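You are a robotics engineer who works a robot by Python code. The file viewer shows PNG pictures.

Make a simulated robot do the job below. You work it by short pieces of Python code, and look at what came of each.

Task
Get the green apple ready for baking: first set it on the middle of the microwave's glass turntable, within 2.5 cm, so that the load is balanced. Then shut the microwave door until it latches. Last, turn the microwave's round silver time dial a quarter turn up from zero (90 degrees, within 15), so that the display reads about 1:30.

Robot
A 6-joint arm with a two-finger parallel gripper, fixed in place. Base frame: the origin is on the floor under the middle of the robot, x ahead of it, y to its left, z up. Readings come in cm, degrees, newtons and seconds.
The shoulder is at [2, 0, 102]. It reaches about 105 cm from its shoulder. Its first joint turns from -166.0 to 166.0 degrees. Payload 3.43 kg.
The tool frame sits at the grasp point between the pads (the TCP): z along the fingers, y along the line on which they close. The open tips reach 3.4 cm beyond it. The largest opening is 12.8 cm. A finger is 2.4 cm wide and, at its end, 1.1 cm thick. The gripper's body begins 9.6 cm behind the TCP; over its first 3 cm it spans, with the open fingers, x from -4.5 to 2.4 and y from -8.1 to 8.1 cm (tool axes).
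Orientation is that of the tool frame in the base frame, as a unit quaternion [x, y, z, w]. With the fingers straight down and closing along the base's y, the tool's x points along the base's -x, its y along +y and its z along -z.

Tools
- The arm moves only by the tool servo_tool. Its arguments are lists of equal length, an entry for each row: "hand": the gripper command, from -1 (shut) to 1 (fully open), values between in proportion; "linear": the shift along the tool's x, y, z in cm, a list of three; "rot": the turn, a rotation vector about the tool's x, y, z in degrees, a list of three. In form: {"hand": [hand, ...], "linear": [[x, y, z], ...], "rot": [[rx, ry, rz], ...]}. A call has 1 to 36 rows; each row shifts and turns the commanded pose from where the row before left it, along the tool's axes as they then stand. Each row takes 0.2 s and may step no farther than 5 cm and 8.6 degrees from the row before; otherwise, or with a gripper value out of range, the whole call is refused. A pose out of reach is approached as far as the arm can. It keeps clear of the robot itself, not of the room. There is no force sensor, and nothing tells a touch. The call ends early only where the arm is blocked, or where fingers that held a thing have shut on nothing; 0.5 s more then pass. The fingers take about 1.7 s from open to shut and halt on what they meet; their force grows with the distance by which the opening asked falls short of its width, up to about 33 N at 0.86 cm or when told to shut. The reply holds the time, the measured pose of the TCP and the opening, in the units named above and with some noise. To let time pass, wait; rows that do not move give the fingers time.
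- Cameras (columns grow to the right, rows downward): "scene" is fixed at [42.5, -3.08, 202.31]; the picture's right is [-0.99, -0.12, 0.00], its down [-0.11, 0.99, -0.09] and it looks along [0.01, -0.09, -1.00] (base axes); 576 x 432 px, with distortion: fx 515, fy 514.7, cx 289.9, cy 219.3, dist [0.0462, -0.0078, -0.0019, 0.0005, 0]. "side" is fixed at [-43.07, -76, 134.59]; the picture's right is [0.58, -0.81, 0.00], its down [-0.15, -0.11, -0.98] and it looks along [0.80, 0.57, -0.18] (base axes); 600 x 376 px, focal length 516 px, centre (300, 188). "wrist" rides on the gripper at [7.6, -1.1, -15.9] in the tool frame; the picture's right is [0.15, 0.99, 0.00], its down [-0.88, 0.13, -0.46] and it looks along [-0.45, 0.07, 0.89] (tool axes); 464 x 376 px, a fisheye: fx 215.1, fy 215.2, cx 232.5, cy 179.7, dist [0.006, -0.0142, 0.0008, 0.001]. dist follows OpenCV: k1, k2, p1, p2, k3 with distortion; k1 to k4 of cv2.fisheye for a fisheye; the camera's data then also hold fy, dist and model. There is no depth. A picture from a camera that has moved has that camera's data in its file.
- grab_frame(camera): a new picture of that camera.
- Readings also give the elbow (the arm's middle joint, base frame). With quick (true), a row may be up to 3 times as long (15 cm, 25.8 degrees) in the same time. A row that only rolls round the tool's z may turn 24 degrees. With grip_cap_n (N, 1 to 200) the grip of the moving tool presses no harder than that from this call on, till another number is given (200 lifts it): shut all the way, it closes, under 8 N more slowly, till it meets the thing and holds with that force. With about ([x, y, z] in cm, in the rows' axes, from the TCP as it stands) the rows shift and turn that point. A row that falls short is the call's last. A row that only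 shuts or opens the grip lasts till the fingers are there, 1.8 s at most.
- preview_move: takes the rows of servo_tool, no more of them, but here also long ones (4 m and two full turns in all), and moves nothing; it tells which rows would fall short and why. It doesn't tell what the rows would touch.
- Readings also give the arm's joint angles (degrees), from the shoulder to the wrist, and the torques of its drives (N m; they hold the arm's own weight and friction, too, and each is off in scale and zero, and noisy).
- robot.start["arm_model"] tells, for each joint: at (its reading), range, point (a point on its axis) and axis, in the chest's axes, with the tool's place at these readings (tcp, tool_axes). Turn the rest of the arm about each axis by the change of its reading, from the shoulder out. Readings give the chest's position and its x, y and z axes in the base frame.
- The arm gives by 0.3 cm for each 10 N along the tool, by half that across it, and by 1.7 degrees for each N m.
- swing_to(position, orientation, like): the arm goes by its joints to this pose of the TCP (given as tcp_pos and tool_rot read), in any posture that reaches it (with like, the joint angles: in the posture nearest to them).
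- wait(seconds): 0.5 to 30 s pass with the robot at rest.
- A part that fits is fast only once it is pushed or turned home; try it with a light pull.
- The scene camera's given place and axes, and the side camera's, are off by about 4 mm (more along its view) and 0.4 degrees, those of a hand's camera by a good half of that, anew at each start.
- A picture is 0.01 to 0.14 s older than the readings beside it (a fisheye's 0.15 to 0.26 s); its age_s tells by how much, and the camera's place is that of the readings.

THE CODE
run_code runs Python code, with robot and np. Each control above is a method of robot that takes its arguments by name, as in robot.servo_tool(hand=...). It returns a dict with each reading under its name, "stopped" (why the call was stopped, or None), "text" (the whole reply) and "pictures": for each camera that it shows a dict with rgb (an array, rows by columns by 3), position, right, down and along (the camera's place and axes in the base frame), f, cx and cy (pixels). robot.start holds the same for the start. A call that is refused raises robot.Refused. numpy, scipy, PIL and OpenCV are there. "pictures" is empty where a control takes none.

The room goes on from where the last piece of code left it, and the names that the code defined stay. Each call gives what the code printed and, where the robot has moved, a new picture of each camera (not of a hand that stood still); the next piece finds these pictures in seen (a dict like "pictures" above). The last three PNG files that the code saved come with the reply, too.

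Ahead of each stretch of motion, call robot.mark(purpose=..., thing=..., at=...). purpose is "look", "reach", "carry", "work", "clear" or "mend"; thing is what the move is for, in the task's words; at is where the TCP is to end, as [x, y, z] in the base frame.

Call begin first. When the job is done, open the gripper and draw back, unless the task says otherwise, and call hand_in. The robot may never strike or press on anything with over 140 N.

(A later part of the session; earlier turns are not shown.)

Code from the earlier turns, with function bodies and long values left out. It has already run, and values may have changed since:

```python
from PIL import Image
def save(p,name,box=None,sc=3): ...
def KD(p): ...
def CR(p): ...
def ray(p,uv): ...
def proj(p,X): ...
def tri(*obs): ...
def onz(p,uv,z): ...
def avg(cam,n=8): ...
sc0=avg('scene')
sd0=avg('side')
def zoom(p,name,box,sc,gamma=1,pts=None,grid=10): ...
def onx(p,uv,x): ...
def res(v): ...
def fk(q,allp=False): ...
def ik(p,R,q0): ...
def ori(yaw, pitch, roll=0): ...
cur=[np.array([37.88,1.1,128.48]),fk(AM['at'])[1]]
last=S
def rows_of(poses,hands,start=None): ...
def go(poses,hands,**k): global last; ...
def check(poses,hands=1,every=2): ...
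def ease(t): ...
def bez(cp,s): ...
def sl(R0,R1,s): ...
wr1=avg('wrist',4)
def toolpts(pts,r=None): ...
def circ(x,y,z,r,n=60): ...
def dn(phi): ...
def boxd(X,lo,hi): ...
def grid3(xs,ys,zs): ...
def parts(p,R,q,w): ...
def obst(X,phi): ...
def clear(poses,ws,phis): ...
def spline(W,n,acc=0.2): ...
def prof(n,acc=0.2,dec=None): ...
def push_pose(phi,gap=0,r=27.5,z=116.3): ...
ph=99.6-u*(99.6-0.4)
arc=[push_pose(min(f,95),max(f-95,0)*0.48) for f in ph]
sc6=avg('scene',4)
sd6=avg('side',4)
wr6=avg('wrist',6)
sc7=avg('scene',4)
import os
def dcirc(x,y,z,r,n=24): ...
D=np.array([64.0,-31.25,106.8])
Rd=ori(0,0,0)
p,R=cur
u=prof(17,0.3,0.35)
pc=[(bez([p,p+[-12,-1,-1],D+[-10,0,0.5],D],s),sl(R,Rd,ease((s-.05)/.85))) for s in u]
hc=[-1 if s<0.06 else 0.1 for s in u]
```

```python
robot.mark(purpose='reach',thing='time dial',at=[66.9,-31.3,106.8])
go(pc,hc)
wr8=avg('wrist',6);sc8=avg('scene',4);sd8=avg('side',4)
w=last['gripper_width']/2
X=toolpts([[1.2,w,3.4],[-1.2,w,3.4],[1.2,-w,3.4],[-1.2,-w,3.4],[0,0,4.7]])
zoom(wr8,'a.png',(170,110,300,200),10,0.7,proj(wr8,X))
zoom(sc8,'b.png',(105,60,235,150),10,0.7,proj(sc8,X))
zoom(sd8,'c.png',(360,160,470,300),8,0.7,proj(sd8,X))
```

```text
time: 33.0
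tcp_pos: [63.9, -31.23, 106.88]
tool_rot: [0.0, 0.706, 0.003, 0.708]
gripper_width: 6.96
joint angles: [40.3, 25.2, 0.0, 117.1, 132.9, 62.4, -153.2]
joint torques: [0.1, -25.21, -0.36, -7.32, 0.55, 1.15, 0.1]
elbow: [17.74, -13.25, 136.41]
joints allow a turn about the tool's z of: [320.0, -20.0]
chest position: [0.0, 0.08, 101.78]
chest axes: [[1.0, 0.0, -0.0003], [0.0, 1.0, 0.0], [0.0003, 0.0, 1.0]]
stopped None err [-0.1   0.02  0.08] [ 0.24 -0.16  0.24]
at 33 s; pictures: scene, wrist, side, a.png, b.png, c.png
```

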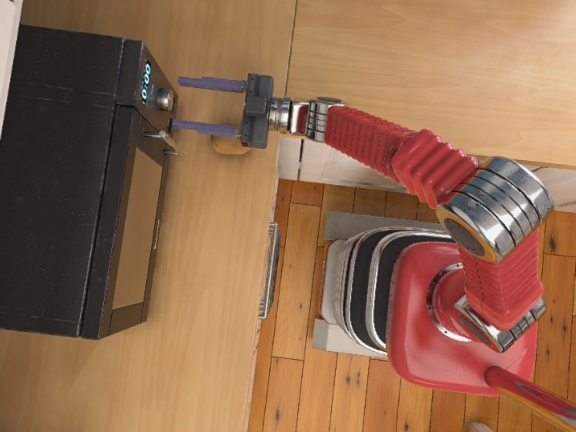

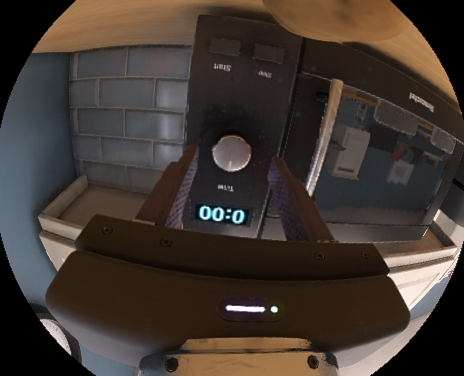

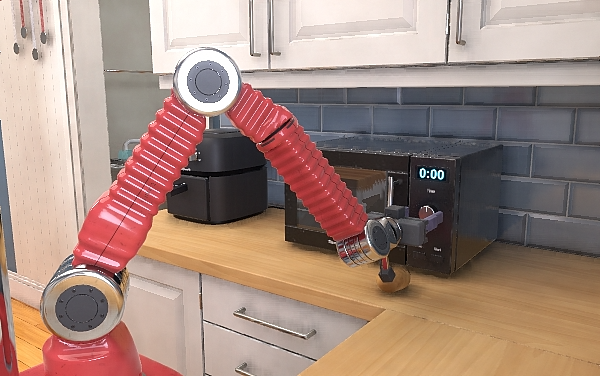

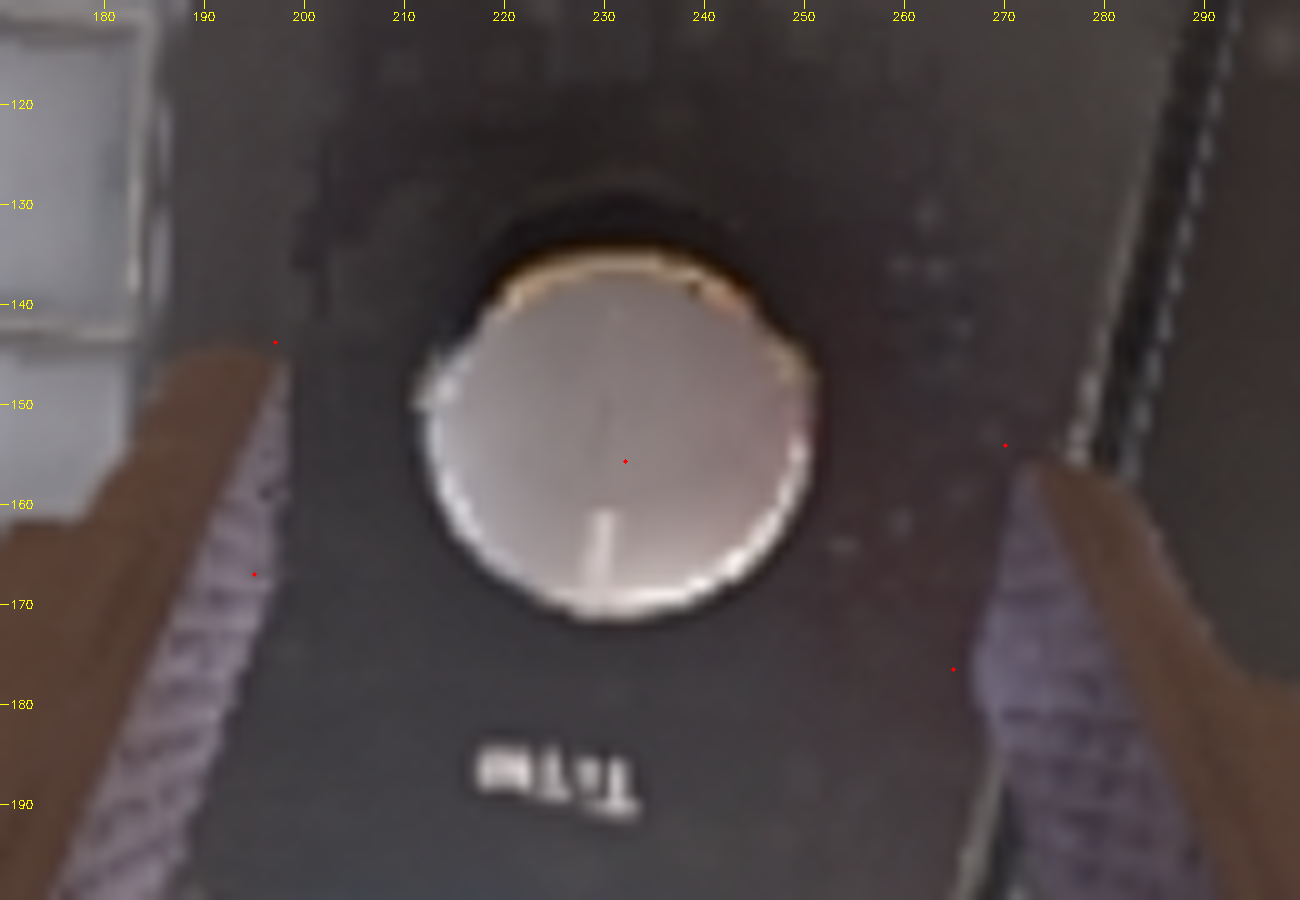

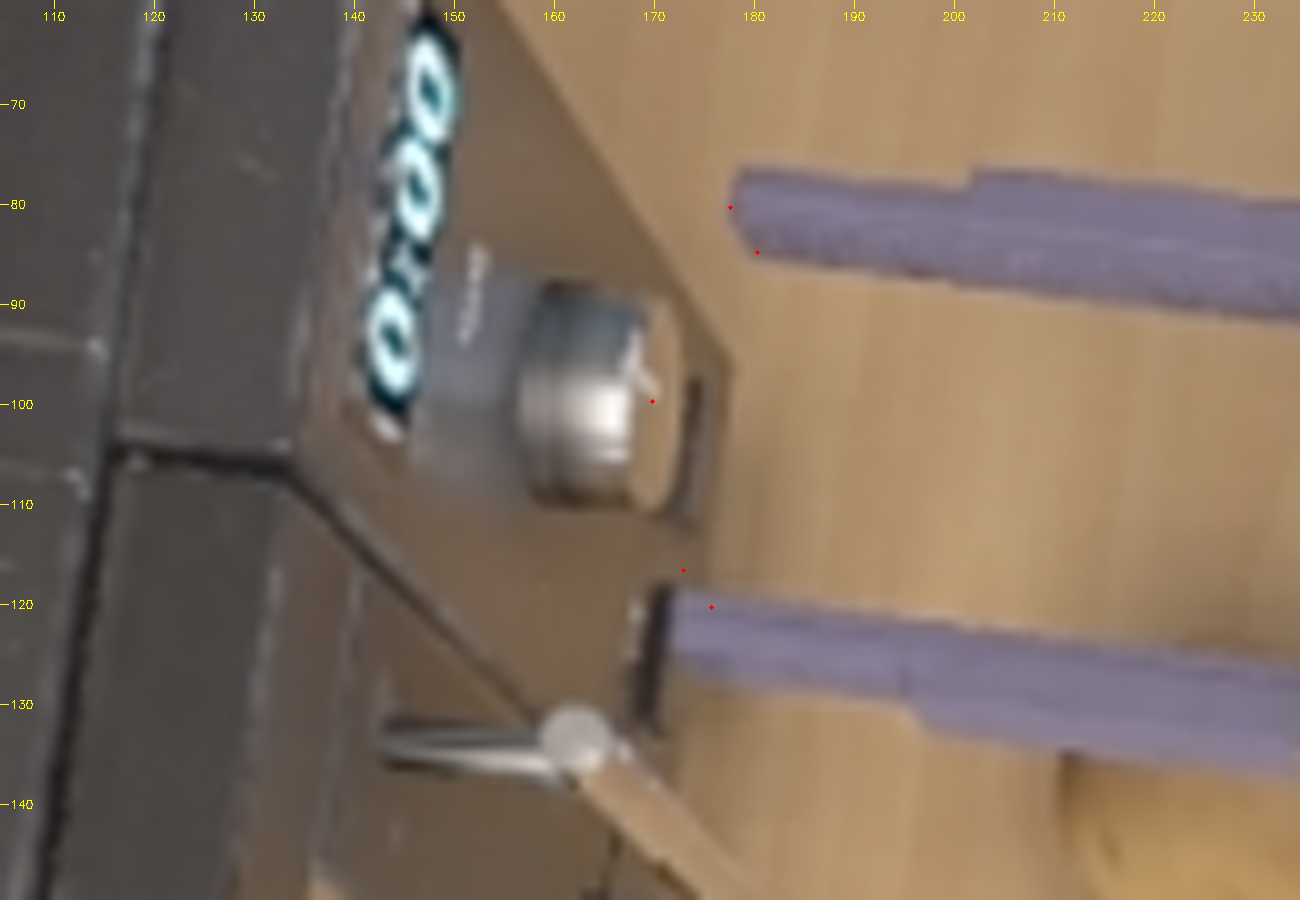

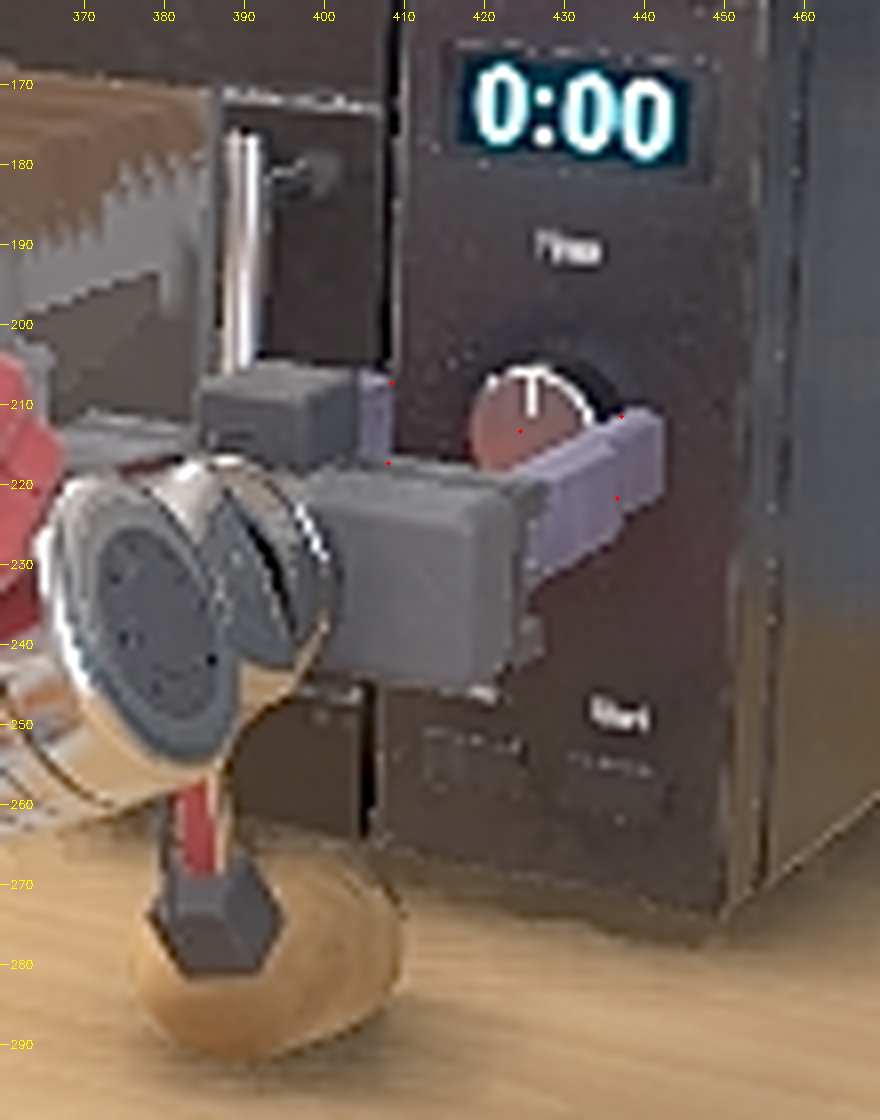

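```python
G=np.array([67.0,-31.62,106.52])
robot.mark(purpose='reach',thing='time dial',at=G.tolist())
go([(D+(G-D)*s,Rd) for s in prof(4,0.4)],-0.1)
go([(G,Rd)],-1,grip_cap_n=20)
zoom(avg('wrist',3),'a.png',(170,110,300,240),8,0.7)
zoom(avg('scene',3),'b.png',(105,60,235,150),8,0.7)
```

```text
time: 34.2
tcp_pos: [67.15, -31.53, 106.62]
tool_rot: [-0.001, 0.707, 0.003, 0.708]
gripper_width: 5.98
joint angles: [38.5, 28.2, 0.0, 112.3, 133.9, 60.3, -152.5]
joint torques: [-0.39, -27.31, -0.31, -7.34, 0.59, 1.04, 0.08]
elbow: [19.47, -13.78, 135.37]
joints allow a turn about the tool's z of: [320.0, -20.0]
chest position: [0.0, 0.08, 101.78]
chest axes: [[1.0, 0.0, -0.0003], [0.0, 1.0, 0.0], [0.0003, 0.0, 1.0]]
stopped None err [0.15 0.09 0.1 ] [ 0.16 -0.08  0.32]
time: 35.9
tcp_pos: [66.97, -31.5, 106.6]
tool_rot: [0.0, 0.706, 0.003, 0.708]
gripper_width: 4.16
joint angles: [38.4, 28.1, 0.0, 112.5, 134.0, 60.4, -152.7]
joint torques: [1.84, -25.8, -0.28, -7.72, 0.9, 0.59, 0.14]
elbow: [19.64, -14.26, 135.43]
joints allow a turn about the tool's z of: [320.0, -20.0]
chest position: [0.01, 0.08, 101.78]
chest axes: [[1.0, 0.0, -0.0004], [0.0, 1.0, -0.0001], [0.0004, 0.0001, 1.0]]
stopped None err [-0.03  0.12  0.08] [ 0.24 -0.16  0.24]
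at 36 s; pictures: scene, wrist, side, a.png, b.png
```

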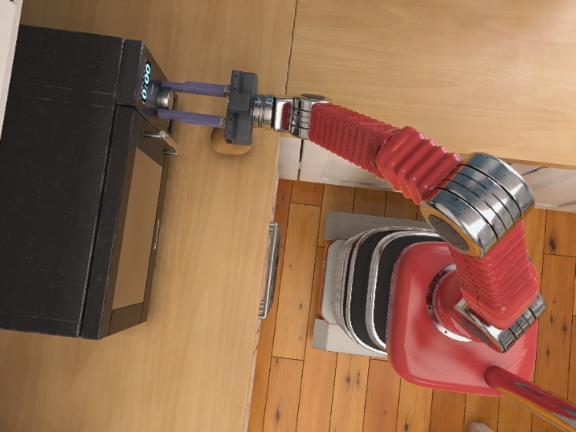

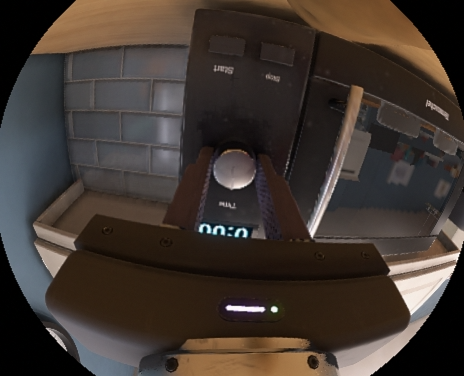

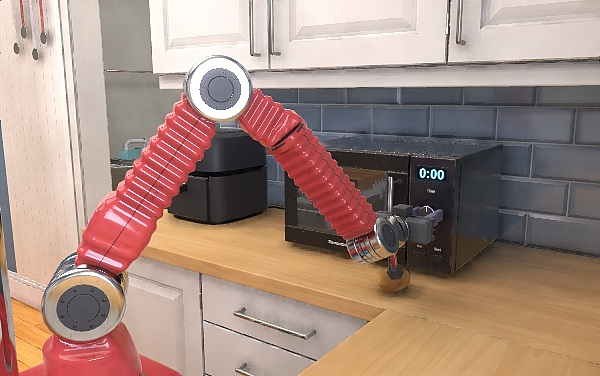

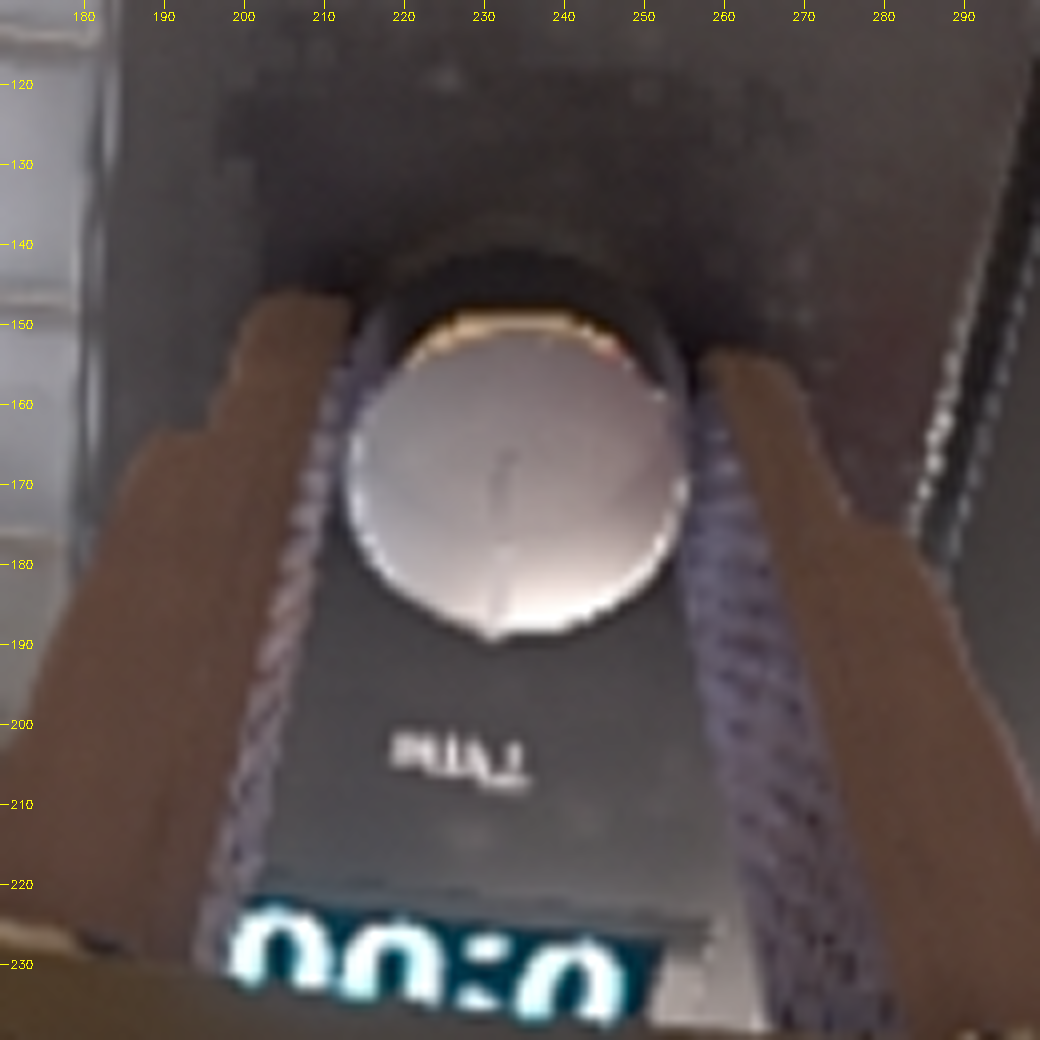

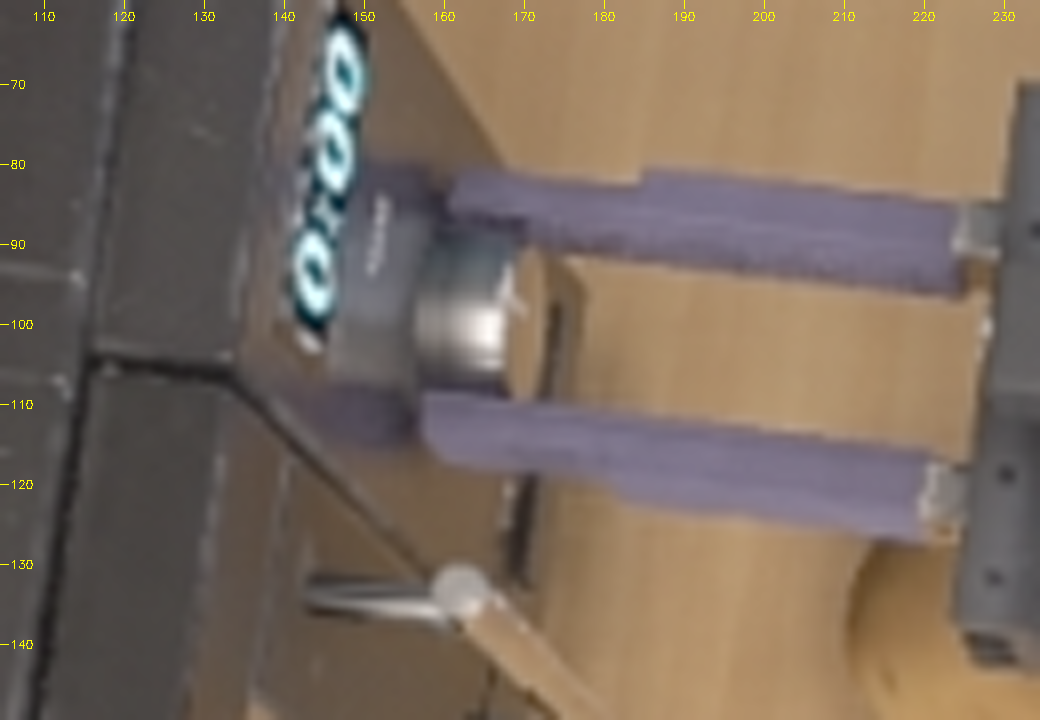

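```python
robot.mark(purpose='work',thing='time dial',at=G.tolist())
go([(G,ori(0,0,r)) for r in (4,12,20,24)],-1)
zoom(avg('side',3),'a.png',(380,150,470,260),7,0.7)
```

```text
time: 37.0
tcp_pos: [66.96, -31.49, 106.61]
tool_rot: [0.143, 0.693, 0.148, 0.691]
gripper_width: 4.16
joint angles: [38.4, 28.0, 0.0, 112.4, 133.8, 60.2, -128.9]
joint torques: [2.5, -27.69, -0.32, -8.58, 1.64, 0.64, 0.12]
elbow: [19.44, -13.78, 135.45]
joints allow a turn about the tool's z of: [300.0, -40.0]
chest position: [0.01, 0.09, 101.78]
chest axes: [[1.0, 0.0, -0.0004], [0.0, 1.0, -0.0001], [0.0004, 0.0001, 1.0]]
stopped None err [-0.04  0.13  0.09] [-0.25  0.07  0.43]
at 37 s; pictures: scene, wrist, side, a.png
```

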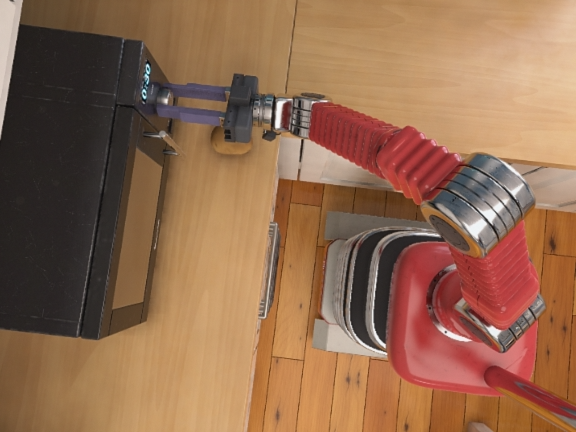

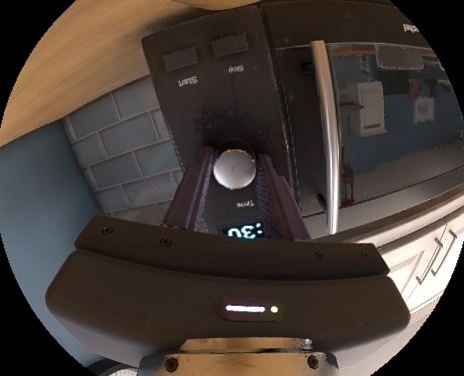

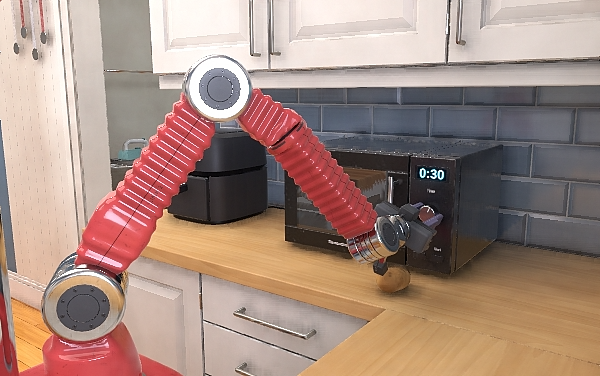

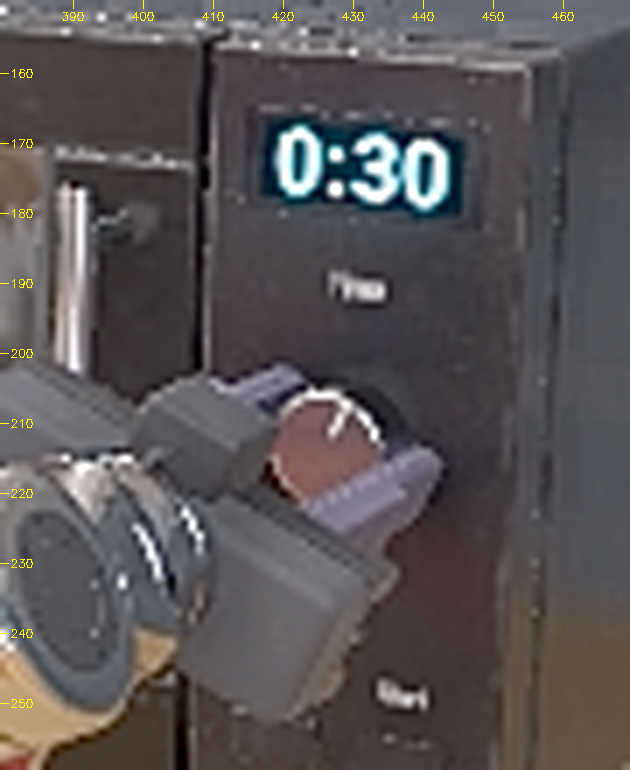

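```python
go([(G+[0,0.06*s,0],ori(0,0,24+66.4*s)) for s in prof(11,0.22)],-1)
zoom(avg('side',3),'a.png',(360,150,470,300),7,0.7)
zoom(avg('wrist',3),'b.png',(170,100,340,240),6,0.8)
```

```text
time: 39.5
tcp_pos: [66.95, -31.47, 106.63]
tool_rot: [0.502, 0.499, 0.503, 0.496]
gripper_width: 4.14
joint angles: [38.3, 27.9, 0.0, 112.6, 134.1, 60.1, -62.4]
joint torques: [1.69, -27.75, -0.32, -8.27, 1.14, 0.87, 0.1]
elbow: [19.44, -13.78, 135.45]
joints allow a turn about the tool's z of: [230.0, -110.0]
chest position: [0.01, 0.08, 101.78]
chest axes: [[1.0, 0.0, -0.0004], [0.0, 1.0, 0.0], [0.0004, 0.0, 1.0]]
stopped None err [-0.05  0.09  0.11] [0.17 0.11 0.23]
at 40 s; pictures: scene, wrist, side, a.png, b.png
```

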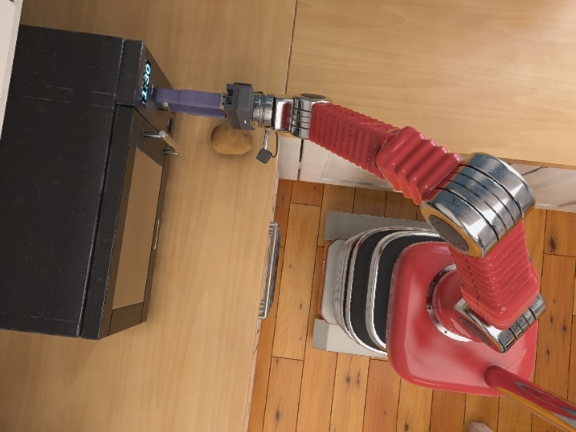

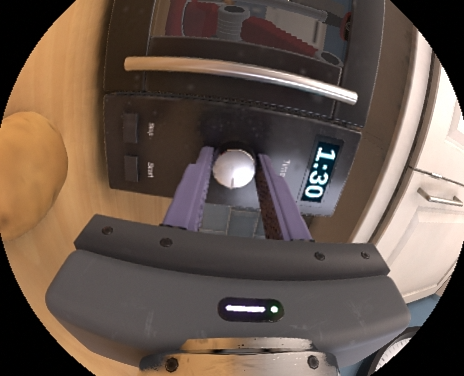

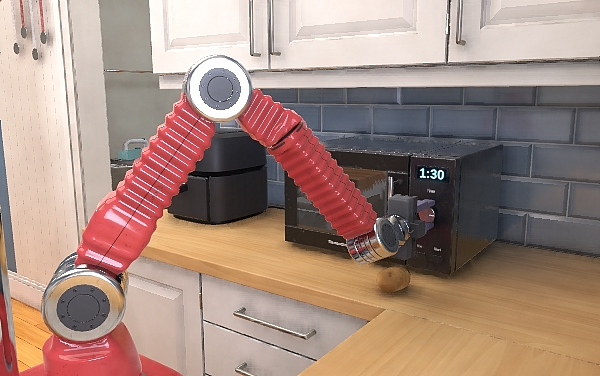

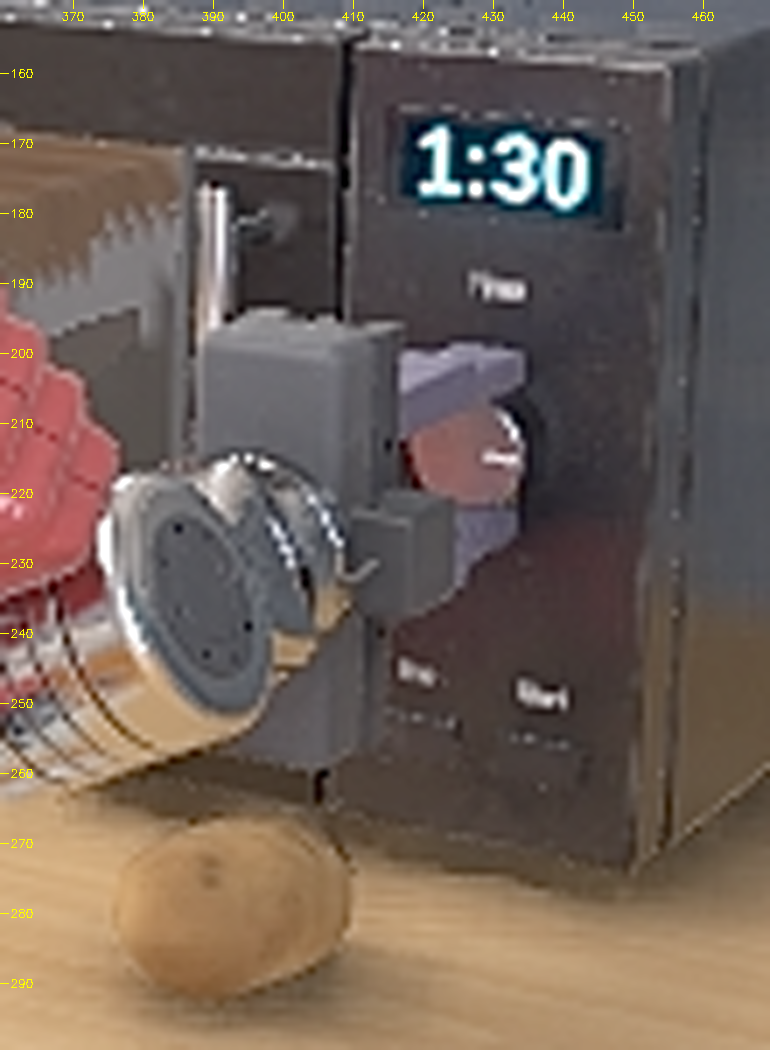

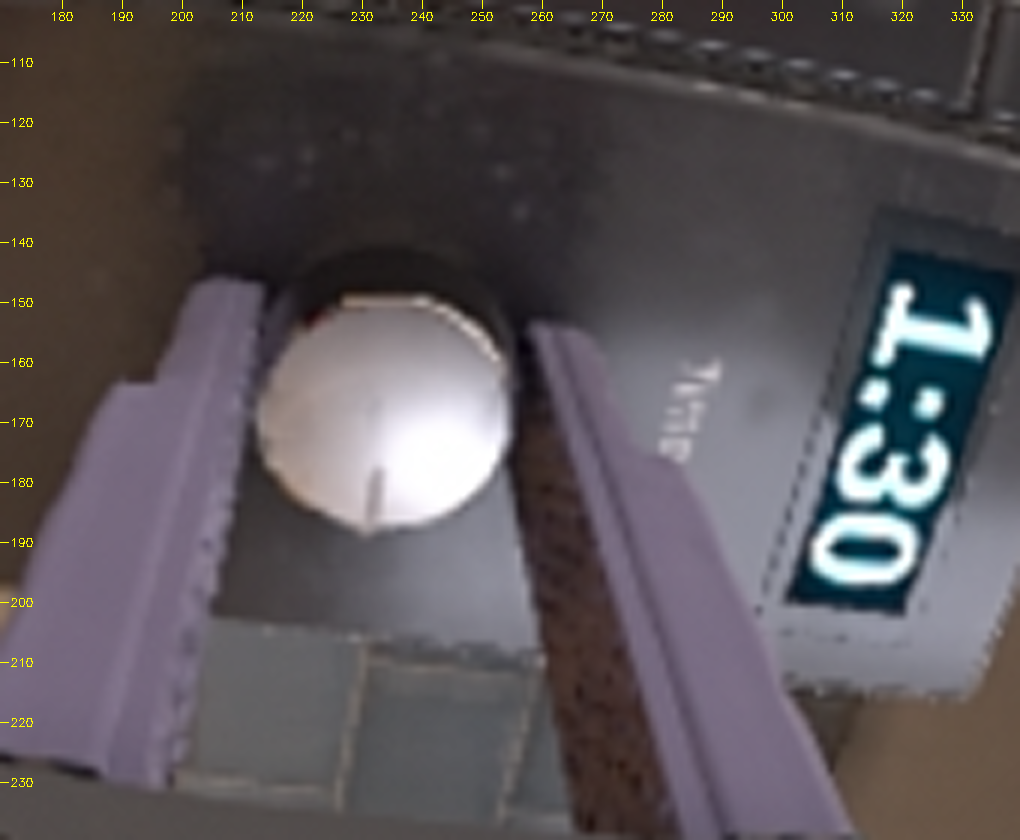

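```python
p,R=cur;F=np.array([54,-31.5,113.]);u=prof(9,0.35)
pe=[(bez([p,p+[-7,0,0],F],s),R) for s in u]
check(pe,1,4);clear(pe,[7]*4+[10,11,12.8,12.8,12.8],0)
robot.mark(purpose='clear',thing='time dial',at=F.tolist())
go([(p,R)],0.1)
if last['gripper_width']>6: go(pe,[0.1]*2+[1]*7)
sd9=avg('side',4);sc9=avg('scene',4)
zoom(sd9,'a.png',(280,120,480,300),6,0.7)
zoom(sc9,'b.png',(100,50,260,185),7,0.6)
zoom(avg('wrist',6),'c.png',(60,0,400,260),4,0.6)
```

```text
n 9 max step 2.621761808084357 0.0
0 [ 66.62 -31.56 106.52] [ 39.  28.   0. 113. 134.  61. -63.] wrist [ 41.5 -31.6 106.5]
4 [ 59.15 -31.54 108.74] [ 45.  20.   0. 123. 129.  64. -61.] wrist [ 34.  -31.5 108.7]
8 [ 54.  -31.5 113. ] [ 49.  11.   0. 127. 122.  64. -55.] wrist [ 28.9 -31.5 113. ]
every row is in reach
{('fing', 'mw'): (3.78, 0), ('fing', 'panel'): (0.88, 0), ('fing', 'dial'): (1.12, 0), ('body', 'potato'): (1.84, 0)}
time: 40.5
tcp_pos: [66.98, -31.5, 106.71]
tool_rot: [0.501, 0.5, 0.502, 0.497]
gripper_width: 7.05
joint angles: [38.4, 28.0, 0.0, 112.4, 133.9, 60.1, -62.3]
joint torques: [-0.47, -26.54, -0.26, -7.51, 0.59, 1.02, 0.07]
elbow: [19.44, -13.78, 135.45]
joints allow a turn about the tool's z of: [230.0, -110.0]
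chest position: [0.0, 0.08, 101.78]
chest axes: [[1.0, 0.0, -0.0003], [0.0, 1.0, 0.0], [0.0003, 0.0, 1.0]]
stopped None err [-0.02  0.06  0.19] [-0.06  0.11  0.23]
time: 42.8
tcp_pos: [53.95, -31.46, 112.96]
tool_rot: [0.503, 0.499, 0.5, 0.497]
gripper_width: 12.81
joint angles: [49.7, 11.0, 0.0, 126.8, 122.0, 64.1, -54.9]
joint torques: [-0.4, -19.77, -0.32, -7.93, 0.68, 0.97, 0.17]
elbow: [9.39, -8.75, 140.18]
joints allow a turn about the tool's z of: [220.0, -110.0]
chest position: [-0.01, 0.08, 101.78]
chest axes: [[1.0, 0.0, -0.0002], [0.0, 1.0, 0.0], [0.0002, 0.0, 1.0]]
stopped None err [-0.05  0.04 -0.04] [ 0.    0.29 -0.06]
at 43 s; pictures: scene, wrist, side, a.png, b.png, c.png
```

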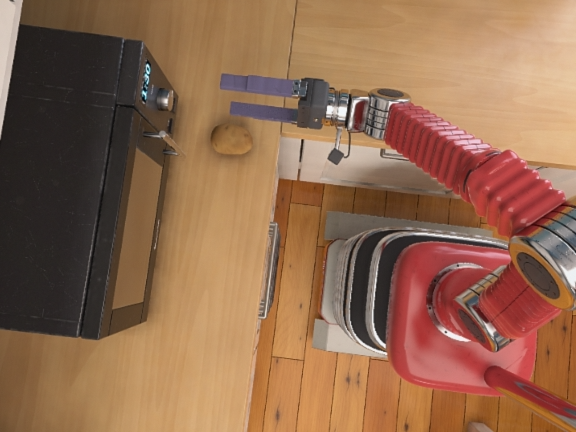

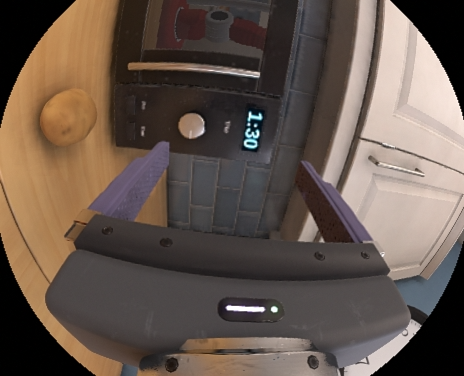

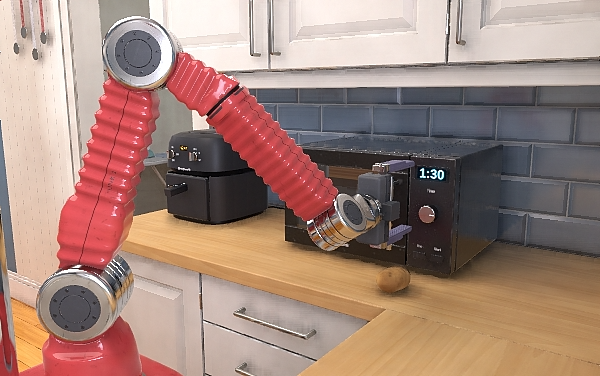

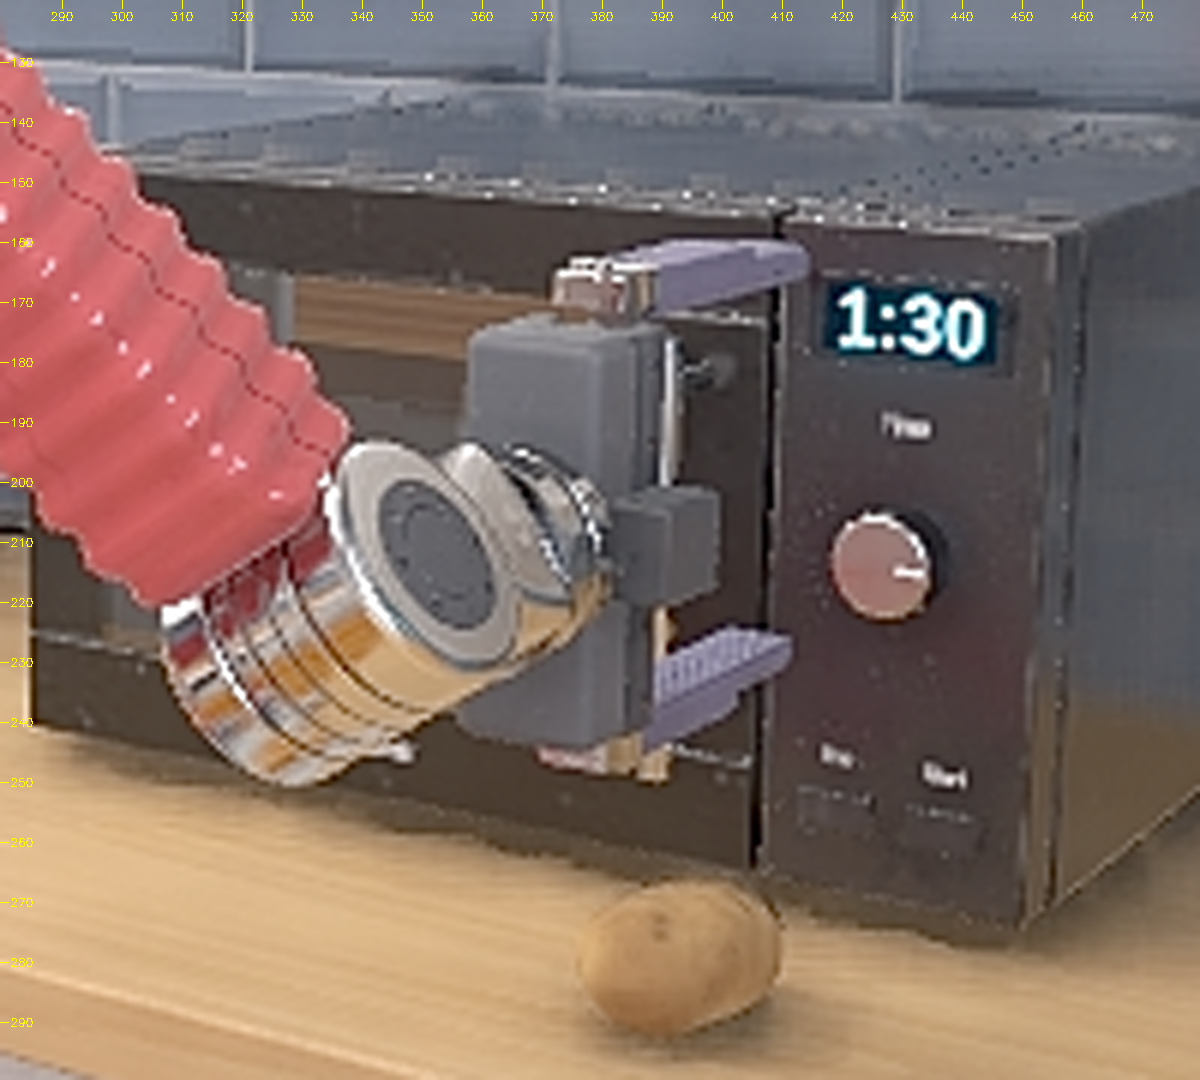

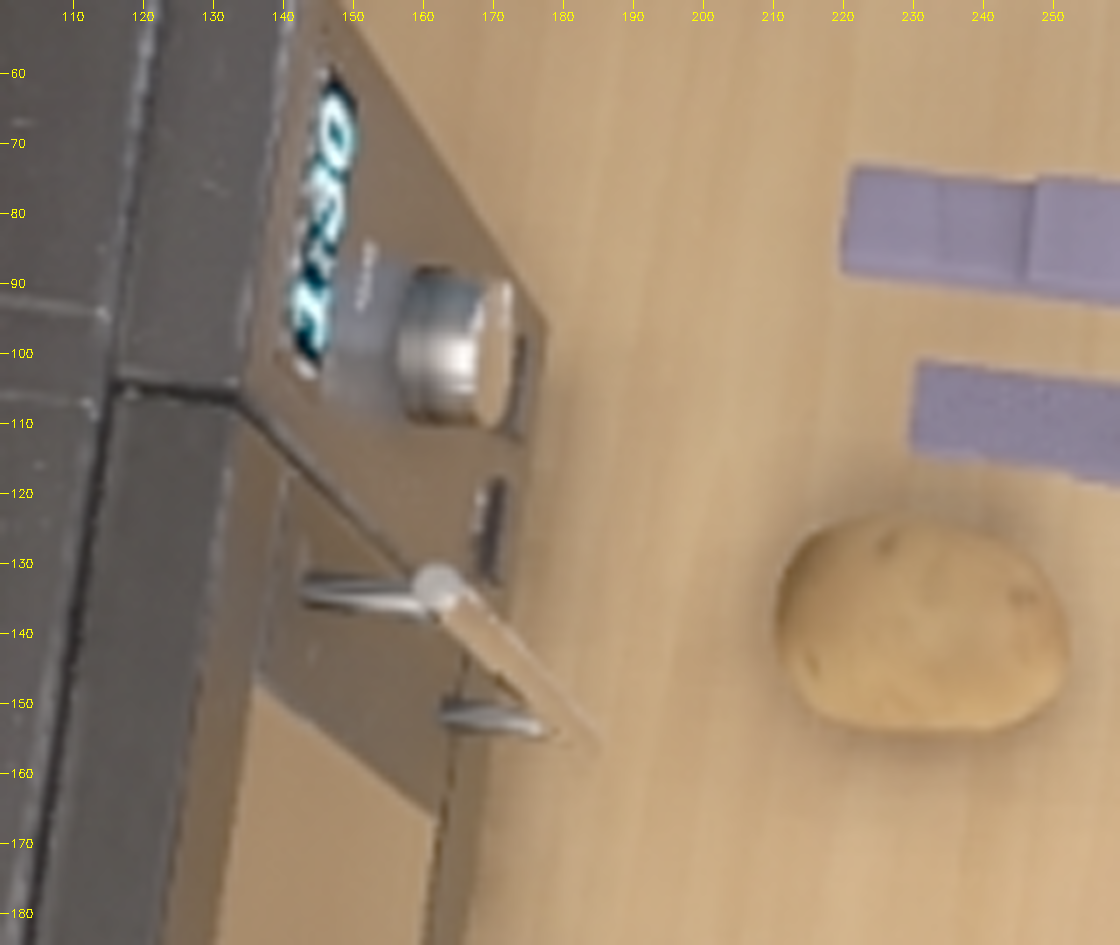

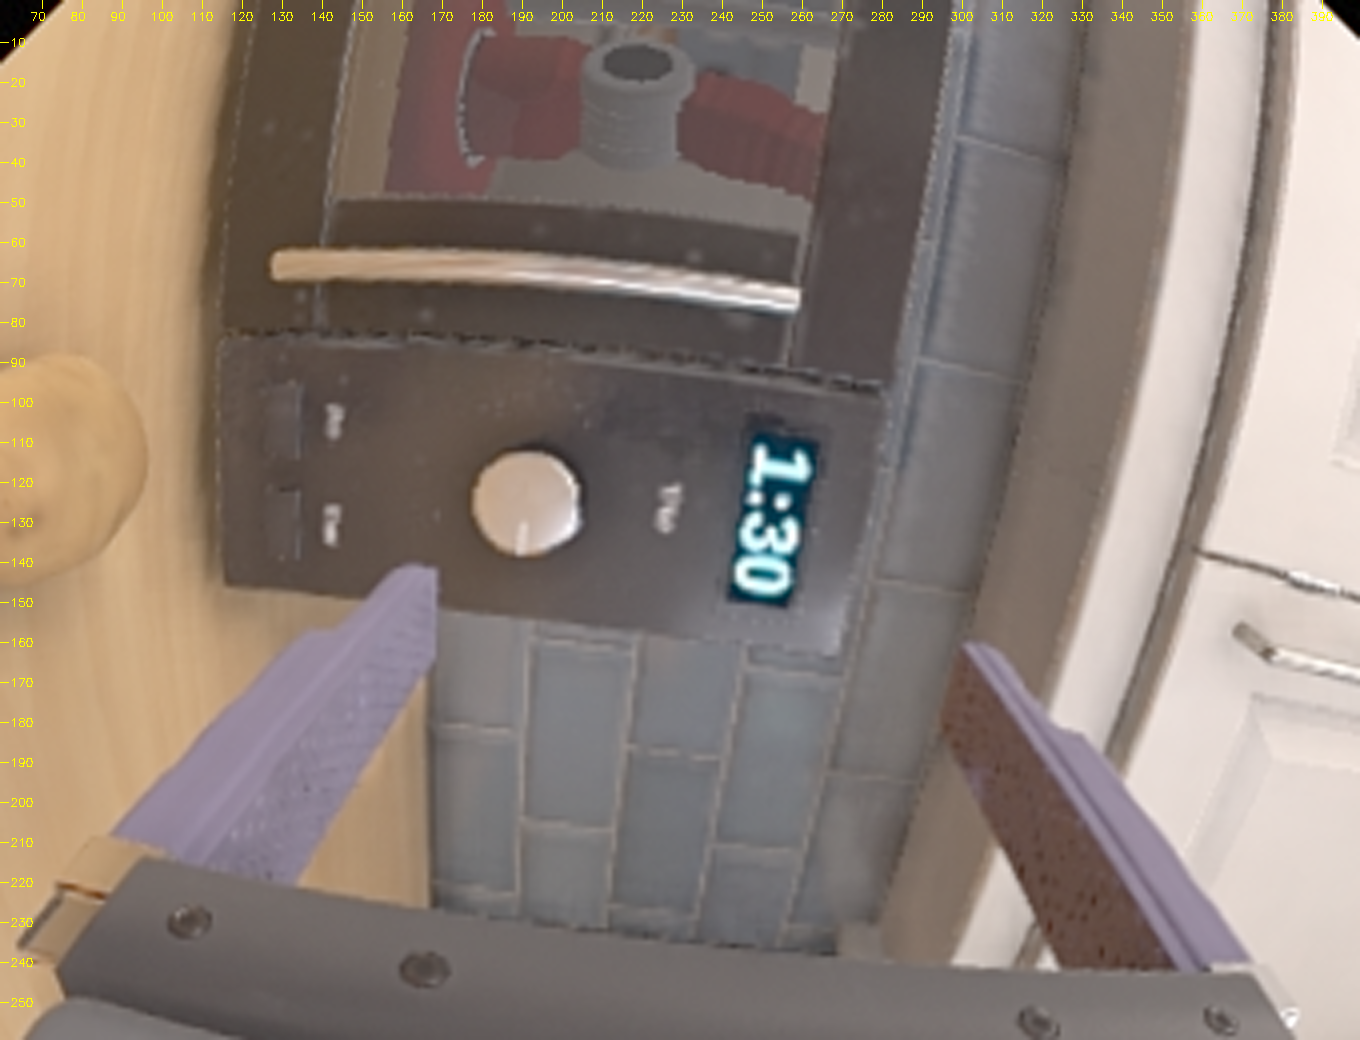

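Request:
hand_in()

```text
Handed in.
```

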